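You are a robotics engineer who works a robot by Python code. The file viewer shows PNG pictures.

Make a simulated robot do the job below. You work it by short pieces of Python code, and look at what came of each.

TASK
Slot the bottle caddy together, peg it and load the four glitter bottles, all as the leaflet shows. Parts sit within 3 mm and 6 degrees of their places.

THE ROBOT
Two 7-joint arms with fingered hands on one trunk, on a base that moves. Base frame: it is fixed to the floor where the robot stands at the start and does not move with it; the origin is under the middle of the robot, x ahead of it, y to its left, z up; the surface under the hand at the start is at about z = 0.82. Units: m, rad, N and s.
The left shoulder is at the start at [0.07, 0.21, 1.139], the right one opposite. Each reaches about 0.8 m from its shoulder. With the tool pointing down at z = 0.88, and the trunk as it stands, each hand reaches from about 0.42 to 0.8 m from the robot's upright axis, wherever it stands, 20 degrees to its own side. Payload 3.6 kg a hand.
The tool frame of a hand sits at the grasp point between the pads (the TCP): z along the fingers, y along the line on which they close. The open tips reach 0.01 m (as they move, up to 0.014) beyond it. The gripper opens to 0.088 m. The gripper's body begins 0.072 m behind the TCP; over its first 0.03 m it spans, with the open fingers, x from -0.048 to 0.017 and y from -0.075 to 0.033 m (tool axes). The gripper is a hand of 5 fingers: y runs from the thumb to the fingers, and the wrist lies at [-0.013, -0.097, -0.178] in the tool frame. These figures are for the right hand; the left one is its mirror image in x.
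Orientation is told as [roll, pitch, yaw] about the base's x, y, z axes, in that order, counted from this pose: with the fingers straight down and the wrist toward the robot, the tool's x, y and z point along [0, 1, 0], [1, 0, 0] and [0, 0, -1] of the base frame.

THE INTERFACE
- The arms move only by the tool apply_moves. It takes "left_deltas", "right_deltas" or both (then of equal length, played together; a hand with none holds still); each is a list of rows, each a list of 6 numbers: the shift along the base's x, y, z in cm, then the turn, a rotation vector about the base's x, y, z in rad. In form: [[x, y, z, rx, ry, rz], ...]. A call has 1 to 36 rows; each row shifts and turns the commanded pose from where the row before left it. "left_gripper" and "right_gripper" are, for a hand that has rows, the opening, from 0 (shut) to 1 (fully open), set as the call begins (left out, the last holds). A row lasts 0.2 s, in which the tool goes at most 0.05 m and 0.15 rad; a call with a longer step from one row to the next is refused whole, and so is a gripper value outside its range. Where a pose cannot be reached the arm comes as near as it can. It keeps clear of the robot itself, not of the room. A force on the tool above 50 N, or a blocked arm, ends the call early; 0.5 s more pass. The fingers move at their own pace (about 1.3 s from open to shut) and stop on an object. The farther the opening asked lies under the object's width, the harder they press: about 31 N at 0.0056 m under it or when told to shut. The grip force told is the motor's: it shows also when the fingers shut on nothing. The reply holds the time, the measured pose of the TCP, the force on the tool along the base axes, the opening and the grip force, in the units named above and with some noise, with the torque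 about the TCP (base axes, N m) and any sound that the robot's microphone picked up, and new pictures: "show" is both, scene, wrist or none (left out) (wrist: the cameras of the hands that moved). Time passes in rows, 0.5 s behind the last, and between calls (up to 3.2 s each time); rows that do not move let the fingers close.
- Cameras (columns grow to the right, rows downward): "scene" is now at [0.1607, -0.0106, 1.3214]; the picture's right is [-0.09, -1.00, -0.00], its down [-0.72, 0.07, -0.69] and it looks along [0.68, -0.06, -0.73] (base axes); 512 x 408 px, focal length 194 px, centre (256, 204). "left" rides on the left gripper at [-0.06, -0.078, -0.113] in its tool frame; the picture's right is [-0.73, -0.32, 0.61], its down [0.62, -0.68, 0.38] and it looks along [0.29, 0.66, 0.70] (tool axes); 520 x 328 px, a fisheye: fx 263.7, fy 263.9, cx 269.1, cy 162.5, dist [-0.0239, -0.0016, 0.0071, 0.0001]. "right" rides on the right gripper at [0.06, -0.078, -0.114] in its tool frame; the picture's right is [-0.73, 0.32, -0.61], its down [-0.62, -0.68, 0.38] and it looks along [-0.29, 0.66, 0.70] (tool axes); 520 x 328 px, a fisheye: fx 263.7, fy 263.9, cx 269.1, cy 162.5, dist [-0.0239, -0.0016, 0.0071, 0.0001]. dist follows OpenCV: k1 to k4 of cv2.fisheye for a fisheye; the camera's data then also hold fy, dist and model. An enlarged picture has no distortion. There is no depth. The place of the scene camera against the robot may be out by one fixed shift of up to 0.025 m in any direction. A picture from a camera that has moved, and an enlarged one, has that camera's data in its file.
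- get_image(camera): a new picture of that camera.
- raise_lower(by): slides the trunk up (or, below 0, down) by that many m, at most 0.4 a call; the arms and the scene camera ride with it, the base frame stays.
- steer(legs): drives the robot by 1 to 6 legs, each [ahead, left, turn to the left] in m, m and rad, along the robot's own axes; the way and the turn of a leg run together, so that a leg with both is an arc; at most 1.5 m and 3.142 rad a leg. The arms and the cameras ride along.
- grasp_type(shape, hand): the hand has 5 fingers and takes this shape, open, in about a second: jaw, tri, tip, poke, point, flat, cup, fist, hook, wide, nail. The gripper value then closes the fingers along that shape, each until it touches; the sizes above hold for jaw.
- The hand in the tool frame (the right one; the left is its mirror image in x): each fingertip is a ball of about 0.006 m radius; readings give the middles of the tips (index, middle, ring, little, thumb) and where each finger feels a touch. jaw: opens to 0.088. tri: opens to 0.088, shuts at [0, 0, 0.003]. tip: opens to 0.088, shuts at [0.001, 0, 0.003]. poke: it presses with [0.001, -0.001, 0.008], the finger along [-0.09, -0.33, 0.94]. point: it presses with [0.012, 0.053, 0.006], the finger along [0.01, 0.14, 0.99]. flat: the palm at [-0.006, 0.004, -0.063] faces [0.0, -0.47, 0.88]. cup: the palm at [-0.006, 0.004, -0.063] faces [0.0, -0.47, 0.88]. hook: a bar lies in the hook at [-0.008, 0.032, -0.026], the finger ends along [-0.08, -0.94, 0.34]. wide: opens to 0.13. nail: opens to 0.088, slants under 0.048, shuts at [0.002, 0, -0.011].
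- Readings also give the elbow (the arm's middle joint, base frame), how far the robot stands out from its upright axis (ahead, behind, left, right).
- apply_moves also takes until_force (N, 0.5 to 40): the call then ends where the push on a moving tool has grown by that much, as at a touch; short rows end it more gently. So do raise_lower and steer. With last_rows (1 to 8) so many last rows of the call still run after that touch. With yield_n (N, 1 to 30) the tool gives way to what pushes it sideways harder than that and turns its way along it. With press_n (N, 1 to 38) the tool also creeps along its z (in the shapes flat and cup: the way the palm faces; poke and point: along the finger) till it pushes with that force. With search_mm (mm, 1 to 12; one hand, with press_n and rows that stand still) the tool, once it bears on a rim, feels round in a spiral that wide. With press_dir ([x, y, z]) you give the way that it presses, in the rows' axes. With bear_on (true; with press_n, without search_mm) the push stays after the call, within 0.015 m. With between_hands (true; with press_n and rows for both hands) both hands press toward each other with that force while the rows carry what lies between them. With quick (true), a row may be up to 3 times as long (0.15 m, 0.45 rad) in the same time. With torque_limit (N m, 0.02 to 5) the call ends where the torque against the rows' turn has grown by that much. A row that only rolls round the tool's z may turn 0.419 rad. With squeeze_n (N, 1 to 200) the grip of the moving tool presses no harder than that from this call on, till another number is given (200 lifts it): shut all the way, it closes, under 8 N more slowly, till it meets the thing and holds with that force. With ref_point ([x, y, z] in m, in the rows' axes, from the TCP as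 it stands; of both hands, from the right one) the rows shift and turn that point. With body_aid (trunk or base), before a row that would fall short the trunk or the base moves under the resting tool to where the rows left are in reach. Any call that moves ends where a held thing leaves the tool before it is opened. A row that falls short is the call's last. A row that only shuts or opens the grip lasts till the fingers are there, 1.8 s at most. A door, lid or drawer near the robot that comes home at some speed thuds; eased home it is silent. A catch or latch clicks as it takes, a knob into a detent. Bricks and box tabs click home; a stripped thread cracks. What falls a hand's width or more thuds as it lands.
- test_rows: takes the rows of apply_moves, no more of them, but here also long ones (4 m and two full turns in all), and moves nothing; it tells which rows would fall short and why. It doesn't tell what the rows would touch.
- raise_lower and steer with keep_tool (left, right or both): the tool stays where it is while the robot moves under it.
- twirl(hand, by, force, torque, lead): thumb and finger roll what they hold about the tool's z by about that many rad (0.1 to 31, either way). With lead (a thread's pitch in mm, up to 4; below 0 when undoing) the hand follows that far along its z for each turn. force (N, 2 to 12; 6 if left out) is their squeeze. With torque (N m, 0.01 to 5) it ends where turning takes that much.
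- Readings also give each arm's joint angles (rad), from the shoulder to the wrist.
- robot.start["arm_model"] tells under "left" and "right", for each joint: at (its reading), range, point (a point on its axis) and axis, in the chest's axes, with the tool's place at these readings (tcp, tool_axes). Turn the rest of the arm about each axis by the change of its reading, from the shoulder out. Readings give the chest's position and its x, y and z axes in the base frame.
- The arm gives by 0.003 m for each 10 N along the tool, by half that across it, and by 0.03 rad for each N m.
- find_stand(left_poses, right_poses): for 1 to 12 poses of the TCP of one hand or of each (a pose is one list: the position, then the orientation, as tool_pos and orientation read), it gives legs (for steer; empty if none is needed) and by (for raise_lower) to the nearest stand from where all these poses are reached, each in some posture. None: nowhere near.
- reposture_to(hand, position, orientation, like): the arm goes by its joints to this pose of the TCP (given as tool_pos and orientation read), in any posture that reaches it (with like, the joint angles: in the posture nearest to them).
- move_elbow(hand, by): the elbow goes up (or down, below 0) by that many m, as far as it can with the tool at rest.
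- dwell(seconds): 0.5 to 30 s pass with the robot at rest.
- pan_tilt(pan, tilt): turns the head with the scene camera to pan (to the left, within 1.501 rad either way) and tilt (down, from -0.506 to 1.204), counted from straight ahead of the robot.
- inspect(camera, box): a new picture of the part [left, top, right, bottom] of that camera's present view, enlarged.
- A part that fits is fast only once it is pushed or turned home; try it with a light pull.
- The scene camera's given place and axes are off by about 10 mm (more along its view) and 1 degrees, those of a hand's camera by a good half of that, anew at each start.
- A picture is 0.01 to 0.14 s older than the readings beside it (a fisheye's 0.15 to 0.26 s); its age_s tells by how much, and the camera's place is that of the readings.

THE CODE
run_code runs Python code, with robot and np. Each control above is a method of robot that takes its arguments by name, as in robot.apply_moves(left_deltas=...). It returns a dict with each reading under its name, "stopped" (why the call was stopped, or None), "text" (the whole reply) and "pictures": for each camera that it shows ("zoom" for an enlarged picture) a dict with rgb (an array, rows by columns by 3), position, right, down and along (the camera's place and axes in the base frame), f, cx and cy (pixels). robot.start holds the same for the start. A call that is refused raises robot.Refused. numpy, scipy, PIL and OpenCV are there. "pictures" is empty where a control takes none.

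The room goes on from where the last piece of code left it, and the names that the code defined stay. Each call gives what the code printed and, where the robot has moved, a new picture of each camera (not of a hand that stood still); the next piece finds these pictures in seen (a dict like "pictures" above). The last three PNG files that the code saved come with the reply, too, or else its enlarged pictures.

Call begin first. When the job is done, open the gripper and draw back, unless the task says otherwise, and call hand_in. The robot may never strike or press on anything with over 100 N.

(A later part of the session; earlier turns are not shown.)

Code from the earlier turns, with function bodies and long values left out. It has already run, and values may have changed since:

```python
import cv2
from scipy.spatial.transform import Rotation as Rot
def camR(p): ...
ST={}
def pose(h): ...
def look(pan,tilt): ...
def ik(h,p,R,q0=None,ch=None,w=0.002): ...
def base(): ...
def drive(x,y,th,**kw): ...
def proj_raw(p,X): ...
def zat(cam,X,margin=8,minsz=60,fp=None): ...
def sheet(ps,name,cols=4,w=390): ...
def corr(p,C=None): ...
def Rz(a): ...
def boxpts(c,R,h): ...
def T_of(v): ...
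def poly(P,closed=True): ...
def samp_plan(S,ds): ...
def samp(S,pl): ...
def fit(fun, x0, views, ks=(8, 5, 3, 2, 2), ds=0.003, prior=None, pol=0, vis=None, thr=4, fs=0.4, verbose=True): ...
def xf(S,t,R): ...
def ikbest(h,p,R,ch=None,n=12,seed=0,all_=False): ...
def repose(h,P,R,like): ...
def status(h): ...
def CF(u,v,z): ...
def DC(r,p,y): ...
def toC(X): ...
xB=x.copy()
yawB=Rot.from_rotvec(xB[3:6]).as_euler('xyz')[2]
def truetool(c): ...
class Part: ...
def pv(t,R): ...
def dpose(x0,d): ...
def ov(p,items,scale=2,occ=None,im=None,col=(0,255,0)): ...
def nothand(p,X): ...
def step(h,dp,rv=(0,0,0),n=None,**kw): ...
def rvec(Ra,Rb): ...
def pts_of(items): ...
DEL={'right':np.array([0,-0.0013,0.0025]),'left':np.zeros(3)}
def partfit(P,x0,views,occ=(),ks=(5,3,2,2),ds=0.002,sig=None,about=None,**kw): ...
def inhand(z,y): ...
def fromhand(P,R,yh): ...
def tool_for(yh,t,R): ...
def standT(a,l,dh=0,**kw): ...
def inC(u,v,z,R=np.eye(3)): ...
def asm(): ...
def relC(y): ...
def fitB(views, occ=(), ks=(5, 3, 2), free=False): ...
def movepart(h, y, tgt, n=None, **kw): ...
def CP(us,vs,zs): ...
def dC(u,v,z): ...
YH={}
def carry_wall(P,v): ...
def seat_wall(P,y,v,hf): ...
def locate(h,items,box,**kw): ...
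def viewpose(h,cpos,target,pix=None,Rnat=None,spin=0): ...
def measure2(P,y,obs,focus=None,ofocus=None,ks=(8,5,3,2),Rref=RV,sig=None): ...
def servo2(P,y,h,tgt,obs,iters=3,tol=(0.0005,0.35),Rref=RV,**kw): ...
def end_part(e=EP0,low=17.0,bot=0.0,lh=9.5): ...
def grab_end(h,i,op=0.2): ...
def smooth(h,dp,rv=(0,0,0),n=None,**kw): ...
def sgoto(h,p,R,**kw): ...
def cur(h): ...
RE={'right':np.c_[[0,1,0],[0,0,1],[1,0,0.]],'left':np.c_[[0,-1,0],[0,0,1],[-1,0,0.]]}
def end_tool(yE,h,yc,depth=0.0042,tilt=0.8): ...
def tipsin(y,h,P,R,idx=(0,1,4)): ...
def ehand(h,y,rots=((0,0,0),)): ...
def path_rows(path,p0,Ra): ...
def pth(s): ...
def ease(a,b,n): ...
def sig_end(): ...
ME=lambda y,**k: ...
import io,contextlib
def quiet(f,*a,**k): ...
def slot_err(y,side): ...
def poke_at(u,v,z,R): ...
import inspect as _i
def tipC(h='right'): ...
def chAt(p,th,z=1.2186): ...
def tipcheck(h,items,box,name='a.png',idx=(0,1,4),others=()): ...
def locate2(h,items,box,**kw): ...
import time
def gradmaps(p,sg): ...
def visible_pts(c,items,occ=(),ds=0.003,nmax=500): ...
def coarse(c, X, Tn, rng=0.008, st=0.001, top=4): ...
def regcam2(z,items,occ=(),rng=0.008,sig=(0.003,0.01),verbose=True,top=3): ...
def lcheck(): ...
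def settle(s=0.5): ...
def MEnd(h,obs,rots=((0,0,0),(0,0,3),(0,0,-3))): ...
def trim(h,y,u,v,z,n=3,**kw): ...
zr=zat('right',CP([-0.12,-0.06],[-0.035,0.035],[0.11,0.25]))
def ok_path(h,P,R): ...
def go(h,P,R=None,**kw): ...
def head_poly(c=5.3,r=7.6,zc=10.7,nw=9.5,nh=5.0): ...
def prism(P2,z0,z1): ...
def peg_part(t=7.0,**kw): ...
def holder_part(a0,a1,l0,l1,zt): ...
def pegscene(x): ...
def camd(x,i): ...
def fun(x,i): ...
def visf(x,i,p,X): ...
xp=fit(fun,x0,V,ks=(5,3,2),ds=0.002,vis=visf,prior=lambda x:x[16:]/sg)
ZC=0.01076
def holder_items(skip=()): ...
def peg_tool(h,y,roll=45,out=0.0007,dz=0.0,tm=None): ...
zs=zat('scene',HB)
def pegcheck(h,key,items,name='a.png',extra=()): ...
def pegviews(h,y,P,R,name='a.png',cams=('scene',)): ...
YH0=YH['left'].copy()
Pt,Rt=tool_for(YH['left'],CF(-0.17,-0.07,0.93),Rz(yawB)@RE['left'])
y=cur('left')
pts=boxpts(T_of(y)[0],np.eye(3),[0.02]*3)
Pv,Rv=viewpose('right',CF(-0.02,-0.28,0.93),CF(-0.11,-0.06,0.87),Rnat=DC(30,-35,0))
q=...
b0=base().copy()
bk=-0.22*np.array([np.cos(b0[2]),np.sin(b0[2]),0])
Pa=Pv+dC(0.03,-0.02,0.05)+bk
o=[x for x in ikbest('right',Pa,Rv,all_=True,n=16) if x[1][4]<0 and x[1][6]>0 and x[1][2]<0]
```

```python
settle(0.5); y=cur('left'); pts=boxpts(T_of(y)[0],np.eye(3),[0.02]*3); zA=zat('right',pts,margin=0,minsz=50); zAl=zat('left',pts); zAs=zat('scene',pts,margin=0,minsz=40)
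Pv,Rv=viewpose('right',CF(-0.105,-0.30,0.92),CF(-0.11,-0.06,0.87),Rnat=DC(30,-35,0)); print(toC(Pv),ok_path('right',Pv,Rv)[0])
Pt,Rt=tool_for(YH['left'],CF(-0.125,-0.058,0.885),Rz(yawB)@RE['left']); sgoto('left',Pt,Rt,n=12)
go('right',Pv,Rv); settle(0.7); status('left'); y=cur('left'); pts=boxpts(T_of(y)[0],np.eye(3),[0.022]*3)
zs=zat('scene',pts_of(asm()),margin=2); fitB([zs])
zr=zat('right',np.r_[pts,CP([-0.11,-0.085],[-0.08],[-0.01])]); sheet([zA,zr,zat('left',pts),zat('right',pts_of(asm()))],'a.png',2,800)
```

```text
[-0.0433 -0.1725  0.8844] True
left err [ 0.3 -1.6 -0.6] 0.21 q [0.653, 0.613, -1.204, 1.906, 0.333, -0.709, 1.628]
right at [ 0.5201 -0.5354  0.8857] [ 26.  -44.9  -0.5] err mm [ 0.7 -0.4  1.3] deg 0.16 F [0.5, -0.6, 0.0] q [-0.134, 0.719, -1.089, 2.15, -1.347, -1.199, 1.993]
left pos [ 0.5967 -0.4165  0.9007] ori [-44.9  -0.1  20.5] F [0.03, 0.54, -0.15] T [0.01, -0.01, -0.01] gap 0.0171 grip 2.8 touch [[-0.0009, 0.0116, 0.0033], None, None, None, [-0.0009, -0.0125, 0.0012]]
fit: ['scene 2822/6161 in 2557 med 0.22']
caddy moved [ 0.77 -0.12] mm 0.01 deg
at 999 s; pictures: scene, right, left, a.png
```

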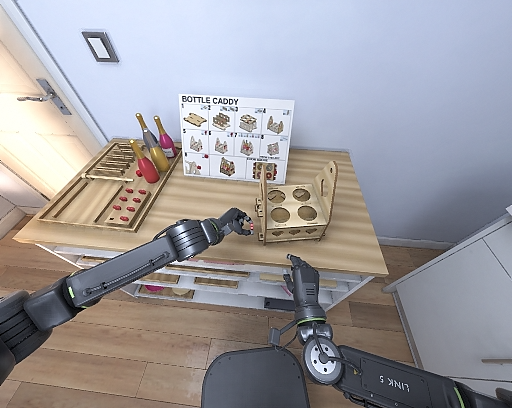

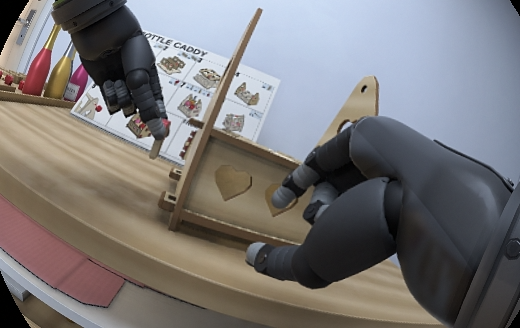

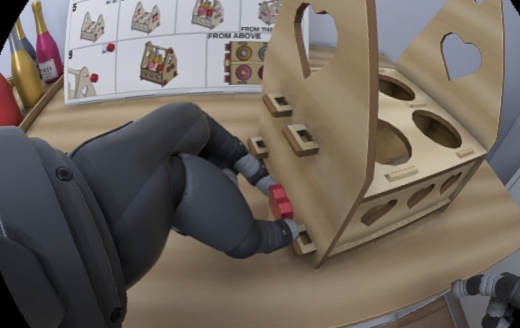

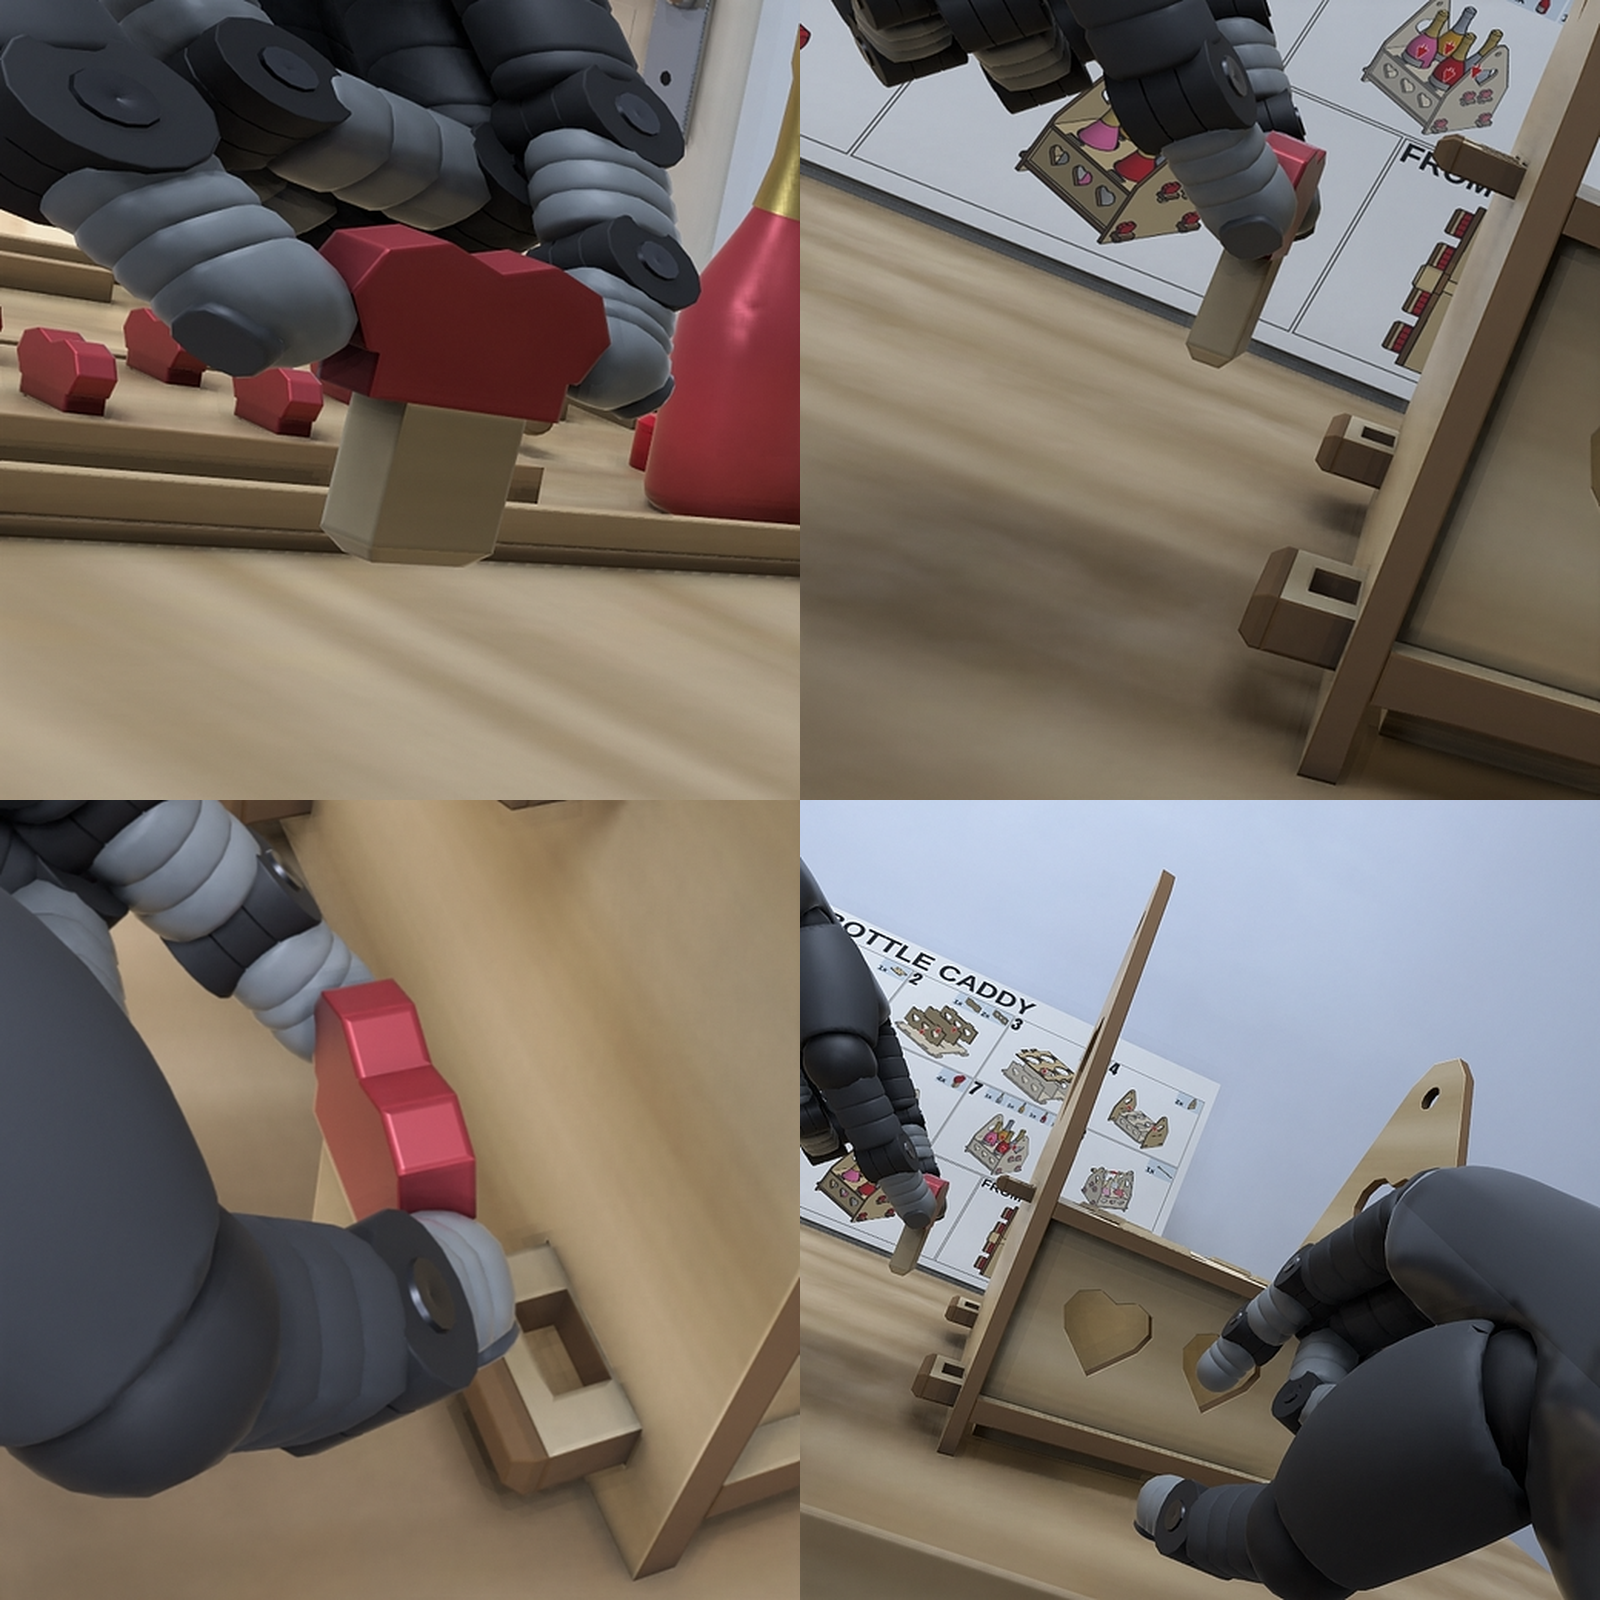

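```python
H=head_poly(c=xp[10],r=xp[11],zc=xp[12],nw=xp[13])
def peg_full(w=6.0,L=15.0,ch=1.5,t=7.04,ts=7.0):
    O=np.r_[[(w-ch,-L),(w,-L+ch),(w,0)],H,[(-w,0),(-w,-L+ch),(-w+ch,-L)]]
    P=Part(O,[],-t/2,t/2)
    S=[poly(np.c_[H*1e-3,np.full(len(H),z*1e-3)]) for z in(-t/2,t/2)]+[prism(H,-t/2,t/2)]
    c=np.array([(w,ts/2),(w,-ts/2),(-w,-ts/2),(-w,ts/2)]); c2=c-np.sign(c)*ch
    A=np.c_[c[:,0],np.zeros(4),c[:,1]]*1e-3; B=A+[0,(-L+ch)*1e-3,0]; C=np.c_[c2[:,0],np.full(4,-L),c2[:,1]]*1e-3
    S+=[np.stack([A,B],1),np.stack([B,C],1),poly(B),poly(C)]
    P.S=np.concatenate(S); return P
PF=peg_full()
yA=fromhand(*truetool(corr(zAl)),YH['left'])
yA=partfit(PF,yA,[zAl],ks=(10,6,4,2),ds=0.001); print(np.round((inhand(zAl,yA)-YH0)[:3]*1e3,2),np.degrees(rvec(T_of(YH0)[1],T_of(inhand(zAl,yA))[1])))
c=corr(zA); X,Tn=visible_pts(c,[(PF,yA)],ds=0.001); cs=coarse(c,X,Tn,rng=0.008); print(cs)
y2=partfit(PF,dpose(yA,np.r_[cs[0][1],0,0,0]),[zA],ks=(10,6,4,2),ds=0.001,sig=[.003]*3+[.01]*3)
def fun(x,i): return xf(peg_full(x[6],x[7],x[8],ts=x[9]).S,*T_of(dpose(y2,x[:6]*1e-3)))
xx=fit(fun,np.r_[np.zeros(6),6,15,1.5,7],[zA],ks=(14,8,5,3,2),ds=0.001,vis=lambda x,i,p,X:~PF.hides(dpose(y2,x[:6]*1e-3),X,np.array(p['position']))&nothand(p,X)); print(xx.round(2))
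y3=dpose(y2,xx[:6]*1e-3); PF2=peg_full(xx[6],xx[7],xx[8],ts=xx[9])
sheet([ov(zAl,[(PF,yA)]),ov(zA,[(PF2,y3)])],'a.png',2,800)
```

```text
fit: ['left 79/377 in 49 med 0.30']
[ 4.65  6.92 11.08] [ 1.4879  3.4504 -0.5153]
[(np.float64(0.10758170912827411), array([ 0.005, -0.007,  0.   ])), (np.float64(0.10719899537635603), array([-0.006,  0.008,  0.008])), (np.float64(0.10455623637351734), array([ 0.006, -0.004, -0.001])), (np.float64(0.101234218891122), array([ 0.007, -0.001, -0.001]))]
fit: ['right 69/380 in 46 med 0.32']
Traceback (most recent call last):
  File "code160", line 16, in <module>
    xx=fit(fun,np.r_[np.zeros(6),6,15,1.5,7],[zA],ks=(14,8,5,3,2),ds=0.001,vis=lambda x,i,p,X:~PF.hides(dpose(y2,x[:6]*1e-3),X,np.array(p['position']))&nothand(p,X)); print(xx.round(2))
  File "code17", line 48, in fit
    S=fun(x,i); pl=samp_plan(S,ds); X,Tn=samp(S,pl); q,n,ok,uv=find_edges(p,X,Tn,k,pol,thr)
                                                               ~~~~~~~~~~^^^^^^^^^^^^^^^^^^
  File "code17", line 31, in find_edges
    Q=uv[:,None]+ss[None,:,None]*n[:,None]+o*t[:,None]-0.5
                 ~~~~~~~~~~~~~~~^~~~~~~~~~
numpy._core._exceptions._ArrayMemoryError: Unable to allocate 31.8 GiB for an array with shape (29271237, 73, 2) and data type float64
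at 999 s; pictures: none, as the robot has not moved
```

```python
def colmasks(p):
    a=cv2.GaussianBlur(p['rgb'].astype(np.float32),(0,0),1.0)
    red=(a[...,0]>1.55*a[...,1])&(a[...,0]>35); wood=(a[...,0]>1.08*a[...,2])
    k=np.ones((7,7),np.uint8); return cv2.dilate(red.astype(np.uint8),k),cv2.dilate(wood.astype(np.uint8),k),red
def gradJ(p,thr=5):
    g=cv2.GaussianBlur(p['rgb'].astype(np.float32),(0,0),1.0)
    gx=cv2.Sobel(g,cv2.CV_32F,1,0)/8; gy=cv2.Sobel(g,cv2.CV_32F,0,1)/8
    J=np.stack([(gx*gx).sum(2),(gx*gy).sum(2),(gy*gy).sum(2)],-1); m=np.sqrt(J[...,0]+J[...,2])
    return J*(np.minimum(m/thr,1)/np.maximum(m*m,1e-3)*(m>1.0))[...,None]
def smallfit(P,y0,views,sig=(0.0015,0.0015,0.0015,4,3,3),about=(0,ZC,0),occ=(),isred=lambda X:X[:,1]>-1e-5,seed=0,blurs=(0.9,0.6,0.4,0.25,0.15,0.1),verbose=True,wprior=0.012,N=2500):
    # bounded stochastic edge search; sig in the part's own axes (m, deg)
    rs=np.random.RandomState(seed); sg=np.r_[sig[:3],np.radians(sig[3:])]; t0,R0=T_of(y0); ab=np.array(about)
    def ps(d):
        dR=Rot.from_rotvec(d[3:]).as_matrix(); return pv(t0+R0@(ab-dR@ab+d[:3]),R0@dR)
    XL,TL=samp(P.S,samp_plan(P.S,0.001)); rd=isred(XL); V=[corr(p) for p in views]; pre=[]
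    for c in V:
        J=gradJ(c); mr,mw,_=colmasks(c); pre.append((J*mr[...,None],J*mw[...,None]))
    mu=np.zeros(6); C=np.diag(sg**2)*1.5
    for it,b in enumerate(blurs):
        y=ps(mu); t,R=T_of(y); X=XL@R.T+t; Tn=TL@R.T; Ds=rs.multivariate_normal(mu,C,N); Ds[0]=mu; sc=np.zeros(N); per=[]
        for c,(Jr,Jw) in zip(V,pre):
            Cp=np.array(c['position']); ok=~P.hides(y,X,Cp)
            for Q,w in occ: ok&=~Q.hides(w,X,Cp)
            uv=proj_raw(c,X); H_,W_=Jr.shape[:2]; ok&=(uv[:,0]>0)&(uv[:,0]<W_)&(uv[:,1]>0)&(uv[:,1]<H_)
            if ok.sum()<5: per.append(np.zeros(N)); continue
            uv=uv[ok]; tt=proj_raw(c,X[ok]+Tn[ok]*1e-4)-uv; ln=np.linalg.norm(tt,axis=1); tt/=ln[:,None]+1e-12; n=np.c_[-tt[:,1],tt[:,0]]
            Jm=np.stack([(proj_raw(c,xf(XL[ok],*T_of(ps(mu+e*1e-4))))-uv)/1e-4 for e in np.eye(6)],-1)
            ppm=c['f']/((t-Cp)@c['along'])*1e-3; s_=max(0.8,b*ppm); w=ln/(ppm*0.1)
            G=np.stack([cv2.GaussianBlur(Jw,(0,0),s_),cv2.GaussianBlur(Jr,(0,0),s_)])*np.sqrt(1+(s_/1.6)**2)
            U=uv[None]+np.einsum('pij,dj->dpi',Jm,Ds-mu); g=G[rd[ok].astype(int)[None],np.clip(U[...,1].astype(int),0,H_-1),np.clip(U[...,0].astype(int),0,W_-1)]
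            v=np.minimum(g[...,0]*(n[:,0]**2-0.3)+2*g[...,1]*n[:,0]*n[:,1]+g[...,2]*(n[:,1]**2-0.3),0.6)
            per.append((v*w).sum(1)/100)
        sc=np.sum(per,0)-wprior*((Ds/sg)**2).sum(1); i=np.argsort(-sc); el=Ds[i[:N//25]]
        wt=np.exp(-np.arange(len(el))/(len(el)/3)); mu=(el*wt[:,None]).sum(0)/wt.sum(); C=1.5*np.cov(el.T,aweights=wt)+np.diag((sg*0.03)**2)
    smallfit.score=sc[i[0]]; smallfit.per=[round(float(p[i[0]]),2) for p in per]
    if verbose: print('smallfit d',np.round(mu[:3]*1e3,2),np.degrees(mu[3:]).round(1),'score',smallfit.per)
    return ps(mu)
yA0=fromhand(*truetool(corr(zAl)),YH['left'])
t0=time.time(); yA=smallfit(PF,yA0,[zAl]); print(time.time()-t0)
y2=smallfit(PF,yA,[zA],sig=(0.003,0.003,0.003,2,2,2),blurs=(1.5,1.2,0.9,0.6,0.4,0.25,0.15,0.1))
sheet([ov(zAl,[(PF,yA)]),ov(zA,[(PF,y2)])],'a.png',2,800)
```

```text
smallfit d [ 0.02  0.17 -0.52] [ 0.5 -0.1 -0. ] score [0.0]
0.45683765411376953
smallfit d [0.55 0.04 0.45] [-0.1 -0.1  0.1] score [0.0]
at 999 s; pictures: a.png
```

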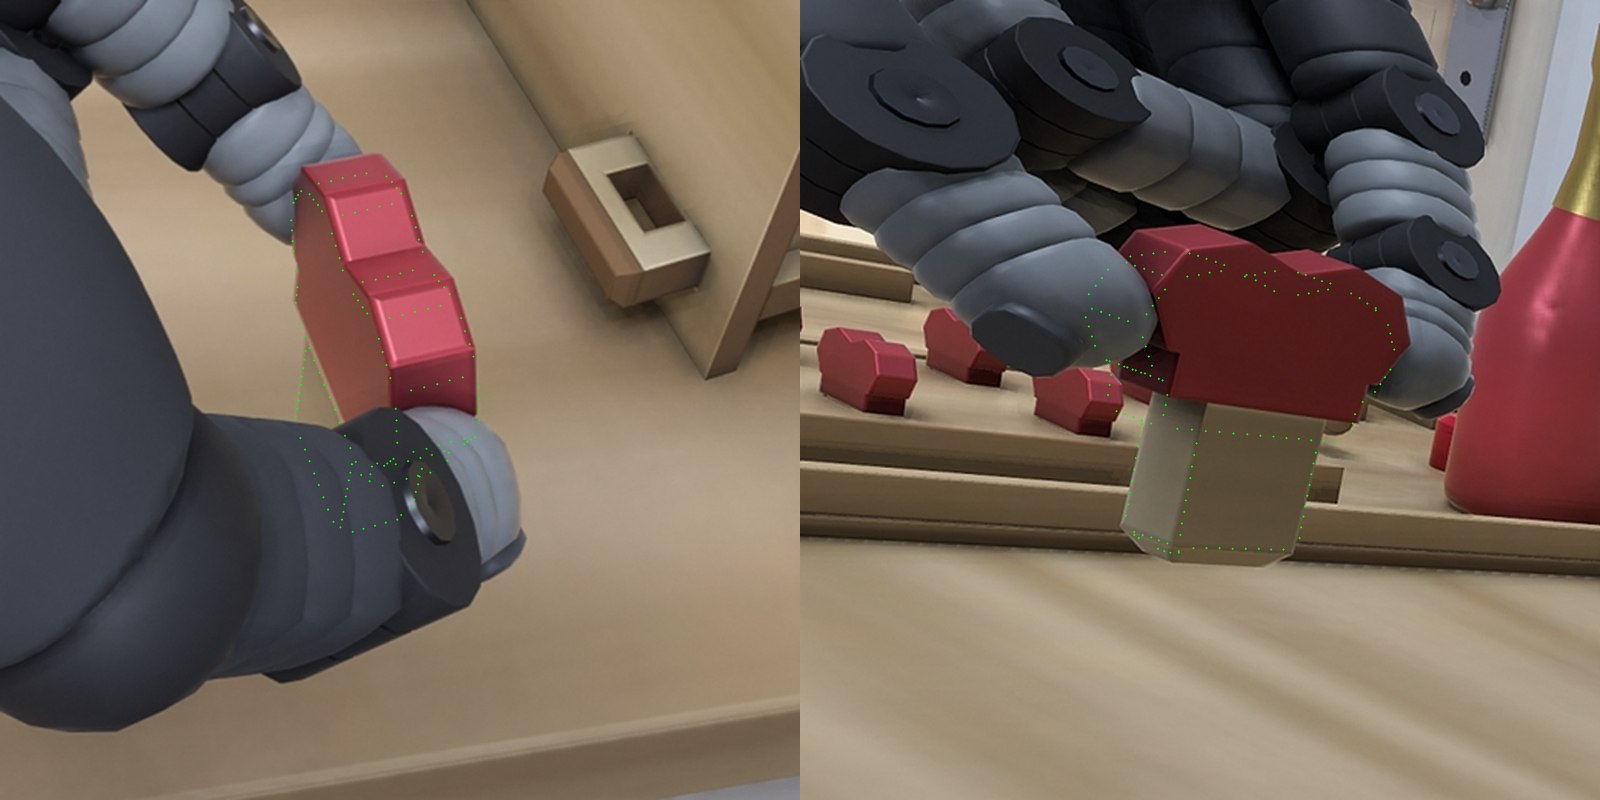

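```python
src=_i.getsource(smallfit).replace("rd=isred(XL);","TL=TL/np.linalg.norm(TL,axis=1)[:,None]; rd=isred(XL);")
SRC_smallfit=src; exec(src)
yA=smallfit(PF,yA0,[zAl])
y2=smallfit(PF,yA,[zA],sig=(0.003,0.003,0.003,2,2,2),blurs=(1.5,1.2,0.9,0.6,0.4,0.25,0.15,0.1))
sheet([ov(zAl,[(PF,yA)]),ov(zA,[(PF,y2)])],'a.png',2,800)
```

```text
smallfit d [-1.8   0.68 -0.96] [ 0.4 -1.6  0.6] score [0.71]
smallfit d [0.5  2.14 2.04] [-0.8  0.   1.8] score [1.03]
at 999 s; pictures: a.png
```

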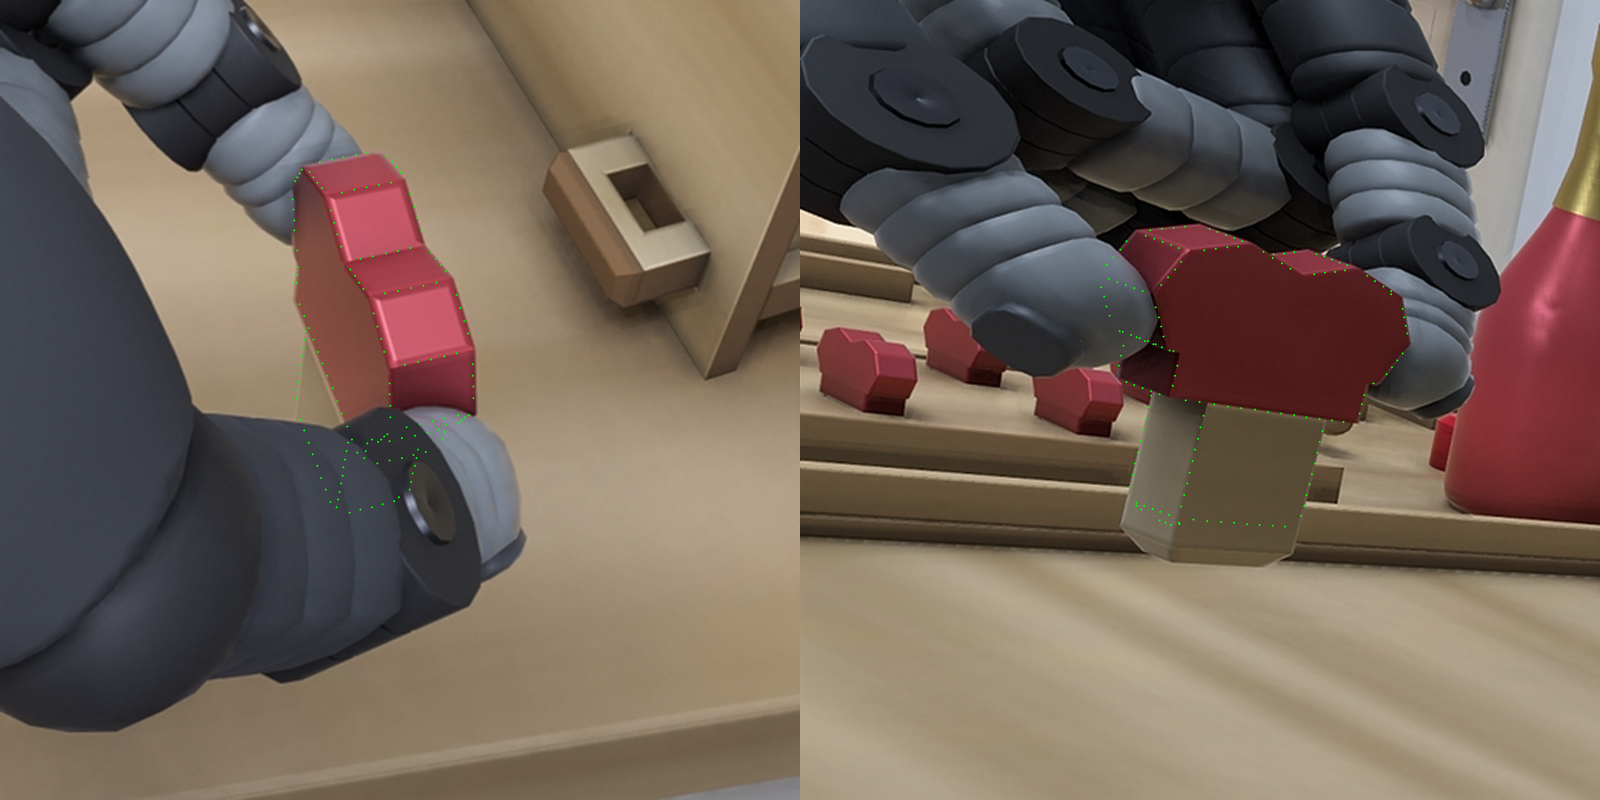

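```python
PF=peg_full(6,18,2.0); LP=0.018
def sub(c,z):
    # carry the registered pose of picture c over to another picture z of the same camera
    z=dict(corr(z)); zc=corr(c['src']); dR=camR(c)@camR(zc).T
    z['position']=np.array(c['position'])+(np.array(z['position'])-np.array(zc['position']))*0
    z['right'],z['down'],z['along']=(dR@camR(z)).T; return z
def regview(h,pts,items=None,occ=(),top=3,verbose=False,rng=0.007):
    items=asm() if items is None else items
    z=zat(h,pts,margin=0); c=regcam2(z,items,occ=occ,verbose=verbose,top=top,rng=rng); c['src']=z
    s,M=fit.last; n=sum(len(m[1]) for m in M); c['med']=float(np.median(abs(s.fun[:n]))); c['n']=n; return c
def peg_err(y,side,v,ztab):
    s=1 if side=='right' else -1; t,R=T_of(relC(y)); tip=t+R@[0,-LP,0]; e=tip-[s*0.0956,v,ztab]; a=np.degrees(rvec(RE[side],R))
    print('tip err u,v,z',np.round(e*1e3,2),'rot(u,v,z)',a.round(1),'head u %.1f'%((t+R@[0,ZC,0])[0]*1e3)); return e,a
def MPeg(h,obs,side,fitcaddy=True,sig=(0.001,0.001,0.001,3,2,2)):
    s=1 if side=='right' else -1; x0=xB.copy()
    if fitcaddy:
        with contextlib.redirect_stdout(io.StringIO()): fitB([zat('scene',pts_of(asm()),margin=2)])
    y=cur(h); box=CP([s*0.11,s*0.0],[-0.08,0.08],[-0.02,0.16])
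    ch=regview(h,box); y=fromhand(*truetool(ch),YH[h]); pts=pts_of([(PF,y)]); V=[sub(ch,zat(h,pts,margin=5))]; C=[ch]
    for o in obs:
        co=regview(o,CP([s*0.11,-s*0.05],[-0.08,0.06],[-0.02,0.12])); V.append(sub(co,zat(o,pts,margin=6,minsz=50))); C.append(co)
    y=smallfit(PF,y,V,occ=asm(),sig=sig); P,R=truetool(ch); t,Ry=T_of(y); YH[h]=pv(R.T@(t-P),R.T@Ry); MPeg.v=V; MPeg.c=C; MPeg.tool=(P,R)
    print('reg',[(round(c['med'],2),c['n']) for c in C],'caddy',np.round((xB-x0)[:2]*1e3,1),'F',np.round(np.array(ST[h+'_mean force'] or ST[h+'_force'])@Rz(yawB),2),'grip',ST[h+'_gripper_force'],'tips in peg',np.round(((P+(np.array([[0,0.018,0.003],[0,-0.018,0.003]])+DEL[h])@R.T)-t)@Ry*1e3,1).tolist()); return y
def showpeg(y,name='a.png'): sheet([ov(p,[(PF,y)]+asm()) for p in MPeg.v],name,2,800)
YH['left']=inhand(zAl,yA)
t0=time.time(); yP=MPeg('left',['right'],'left'); peg_err(yP,'left',-0.058,0); showpeg(yP); print(time.time()-t0)
sheet([ov(c,asm()) for c in MPeg.c],'b.png',2,800)
```

```text
smallfit d [2.25 2.44 0.88] [-0.9 -1.3  1.7] score [0.61, 0.53]
reg [(0.17, 2117), (0.2, 1619)] caddy [ 0. -0.] F [-0.49  0.22 -0.15] grip 2.8 tips in peg [[-18.4, 7.7, 1.9], [17.5, 6.3, 0.2]]
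tip err u,v,z [-30.5   -1.39  30.82] rot(u,v,z) [-2.5  0.7 -2.9] head u -125.7
18.35225248336792
at 999 s; pictures: a.png, b.png
```

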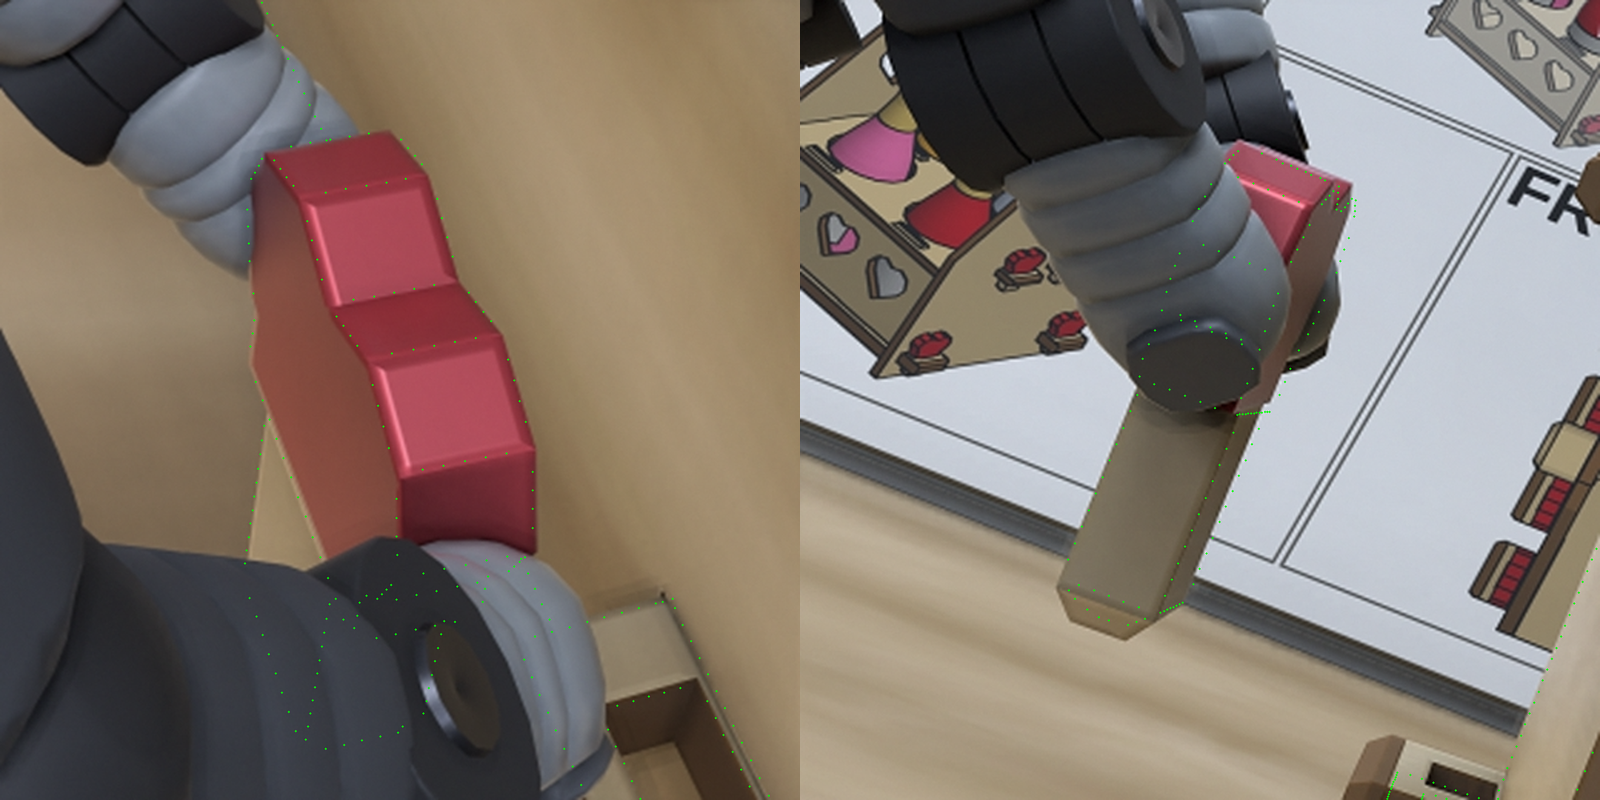

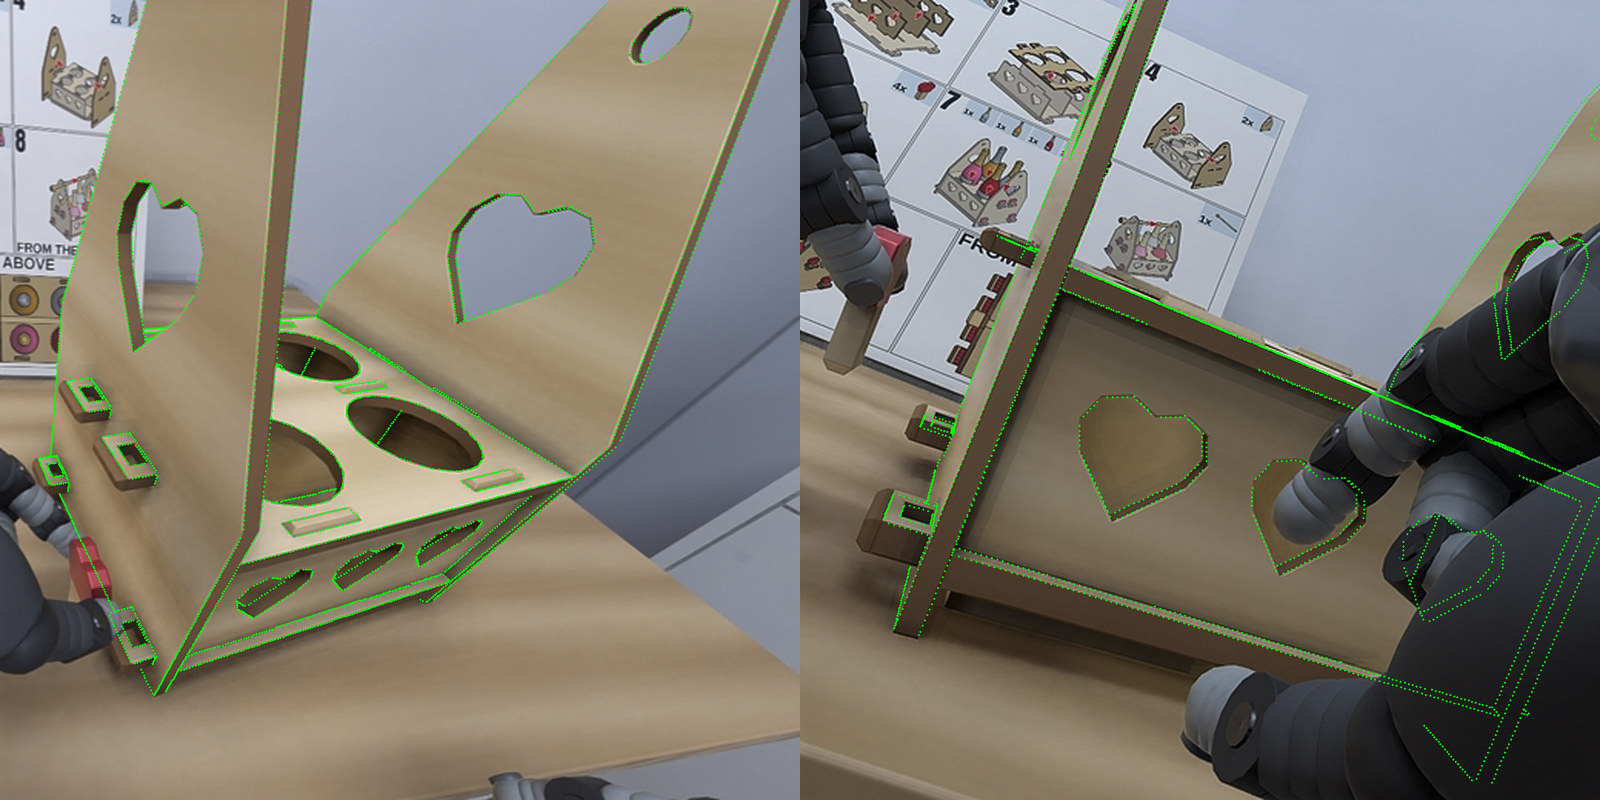

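```python
def peg_tgt(side,v,ztab,dz,tilt=2.0,du=0.0):
    s=1 if side=='right' else -1; R=Rot.from_rotvec([0,s*np.radians(tilt),0]).as_matrix()@RE[side]
    t=np.array([s*(0.0956+du),v,ztab+dz])+R@[0,LP,0]; return inC(*t,R)
movepart('left',yP,peg_tgt('left',-0.058,0,0.007,du=0.004),n=8); settle(0.8)
yP=MPeg('left',['right'],'left',fitcaddy=False); e,a=peg_err(yP,'left',-0.058,0)
step('left',-dC(*(e-[0,0,0.003])),n=4); settle(0.8)
yP=MPeg('left',['right'],'left',fitcaddy=False); e,a=peg_err(yP,'left',-0.058,0); showpeg(yP)
```

```text
smallfit d [ 0.02  0.2  -0.08] [0.6 0.1 0.1] score [0.66, 0.6]
reg [(0.17, 1967), (0.18, 1548)] caddy [0. 0.] F [-0.07  0.13 -0.08] grip 3.3 tips in peg [[-18.4, 7.6, 2.0], [17.5, 6.1, 0.4]]
tip err u,v,z [-3.42 -0.27  6.66] rot(u,v,z) [-0.4 -2.5  0.2] head u -100.3
smallfit d [-0.01 -0.12  0.1 ] [-0.4 -0.6  0.2] score [0.65, 0.6]
reg [(0.2, 1943), (0.22, 1578)] caddy [0. 0.] F [-0.12 -0.01  0.14] grip 3.1 tips in peg [[-18.4, 7.7, 2.0], [17.5, 6.1, 0.1]]
tip err u,v,z [-1.49  0.18  3.13] rot(u,v,z) [-0.5 -2.2 -0.5] head u -98.2
at 1004 s; pictures: scene, left, a.png
```

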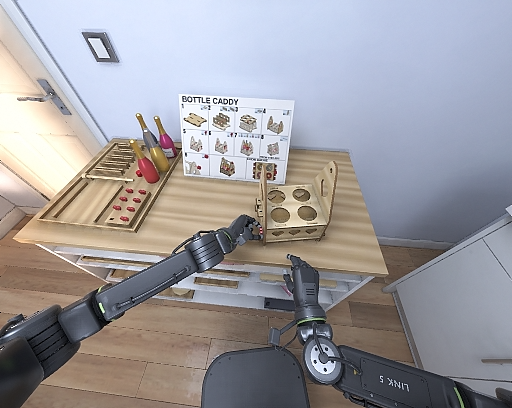

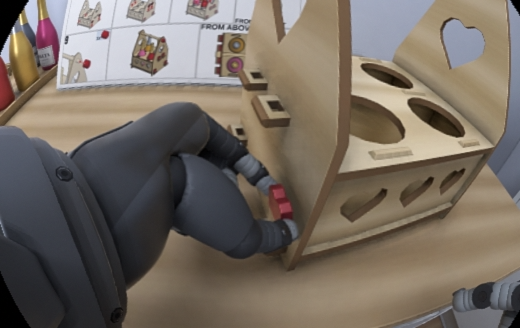

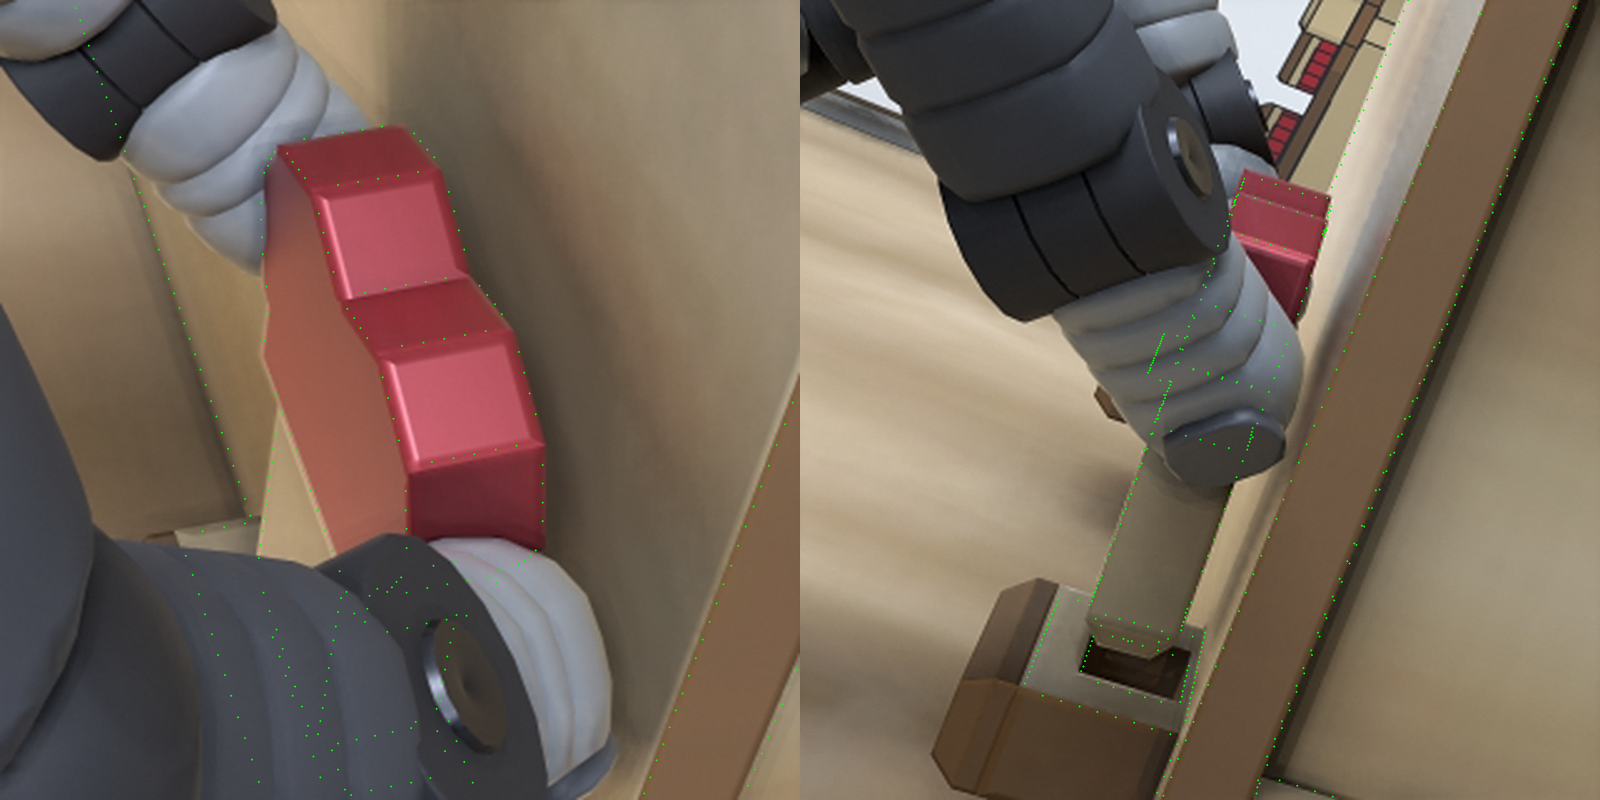

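```python
step('left',dC(0.0007,-0.0001,0),dC(0,-np.radians(1.2),0),n=3); settle(0.7)
yP=MPeg('left',['right'],'left',fitcaddy=False); e,a=peg_err(yP,'left',-0.058,0)
if abs(e[0])<0.0011 and abs(e[1])<0.001:
    r=step('left',[0,0,-0.012],n=12,until_force=3); print(r['stopped']); settle(0.7)
    yP=MPeg('left',['right'],'left',fitcaddy=False); e,a=peg_err(yP,'left',-0.058,0)
showpeg(yP)
```

```text
smallfit d [ 0.26 -0.07  0.27] [-0.4 -0.8 -0.9] score [0.67, 0.61]
reg [(0.2, 1952), (0.23, 1518)] caddy [0. 0.] F [-0.53 -0.45 -0.27] grip 2.8 tips in peg [[-18.6, 7.5, 2.0], [17.3, 6.5, -0.5]]
tip err u,v,z [-0.85  1.33  2.98] rot(u,v,z) [ 0.6 -2.8 -1.4] head u -97.9
at 1005 s; pictures: scene, a.png
```

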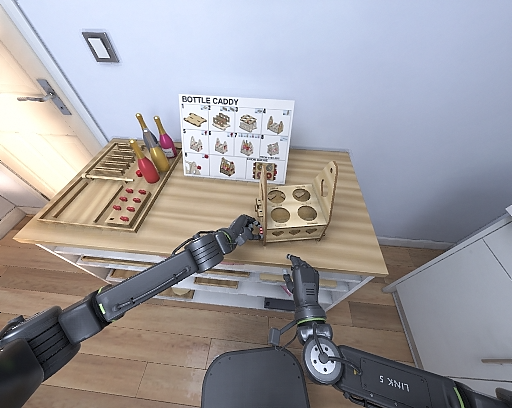

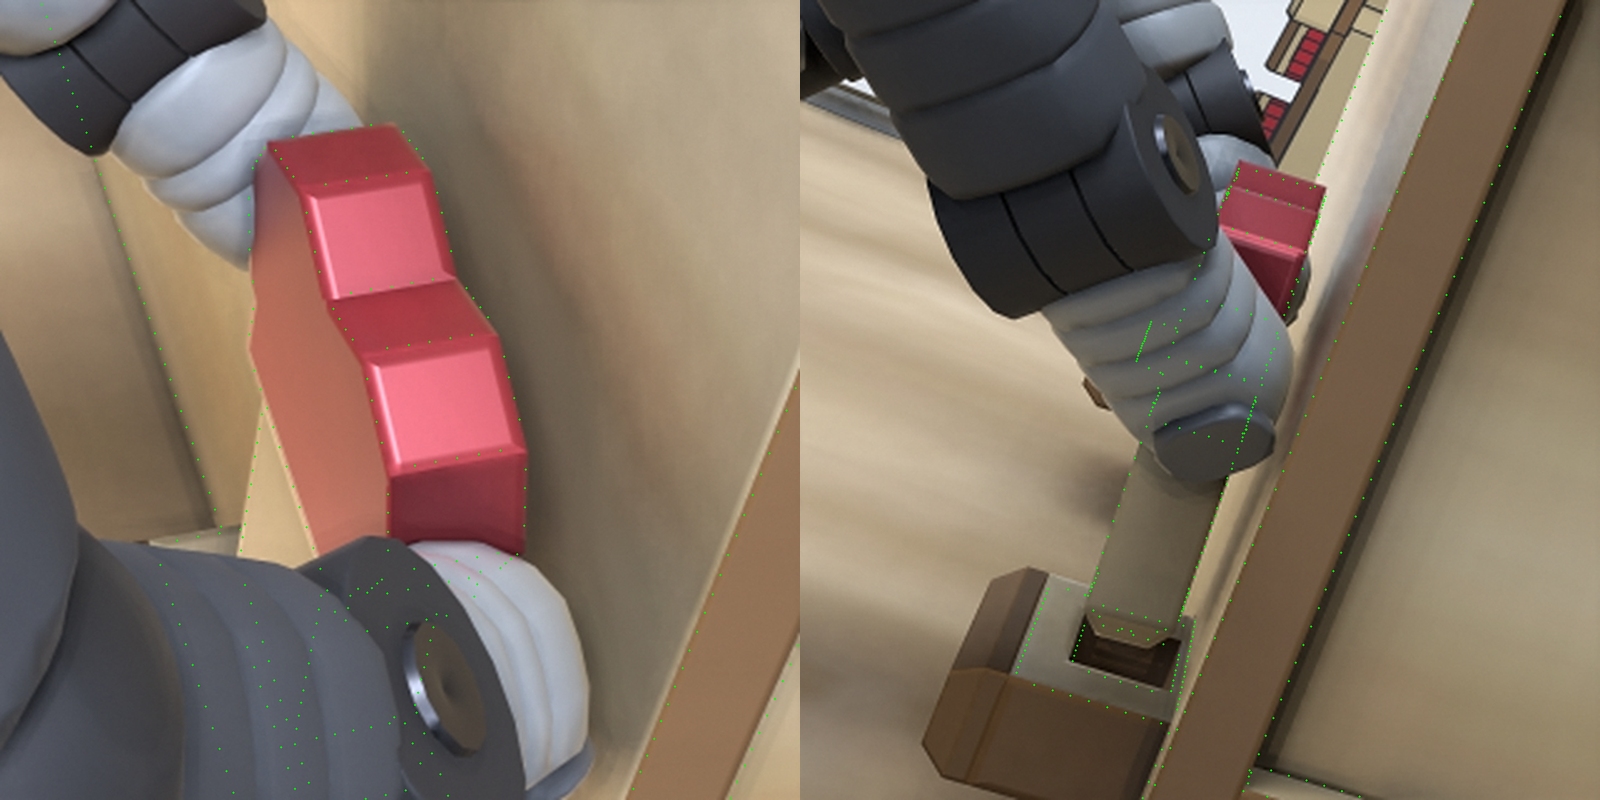

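```python
step('left',dC(0.0003,-0.0008,0),n=2)
r=step('left',[0,0,-0.012],n=12,until_force=3); print(r['stopped']); settle(0.7)
yP=MPeg('left',['right'],'left',fitcaddy=False); e,a=peg_err(yP,'left',-0.058,0)
showpeg(yP)
```

```text
None
smallfit d [0.06 1.07 0.29] [ 3.9  1.8 -0.2] score [0.66, 0.42]
reg [(0.29, 1917), (0.38, 1490)] caddy [0. 0.] F [-2.09 -0.17  1.21] grip 4.0 tips in peg [[-18.7, 6.5, 1.4], [17.3, 5.5, 0.2]]
tip err u,v,z [ 0.33  0.43 -6.87] rot(u,v,z) [ 0.6 -6.8  0.1] head u -98.7
at 1010 s; pictures: scene, left, a.png
```

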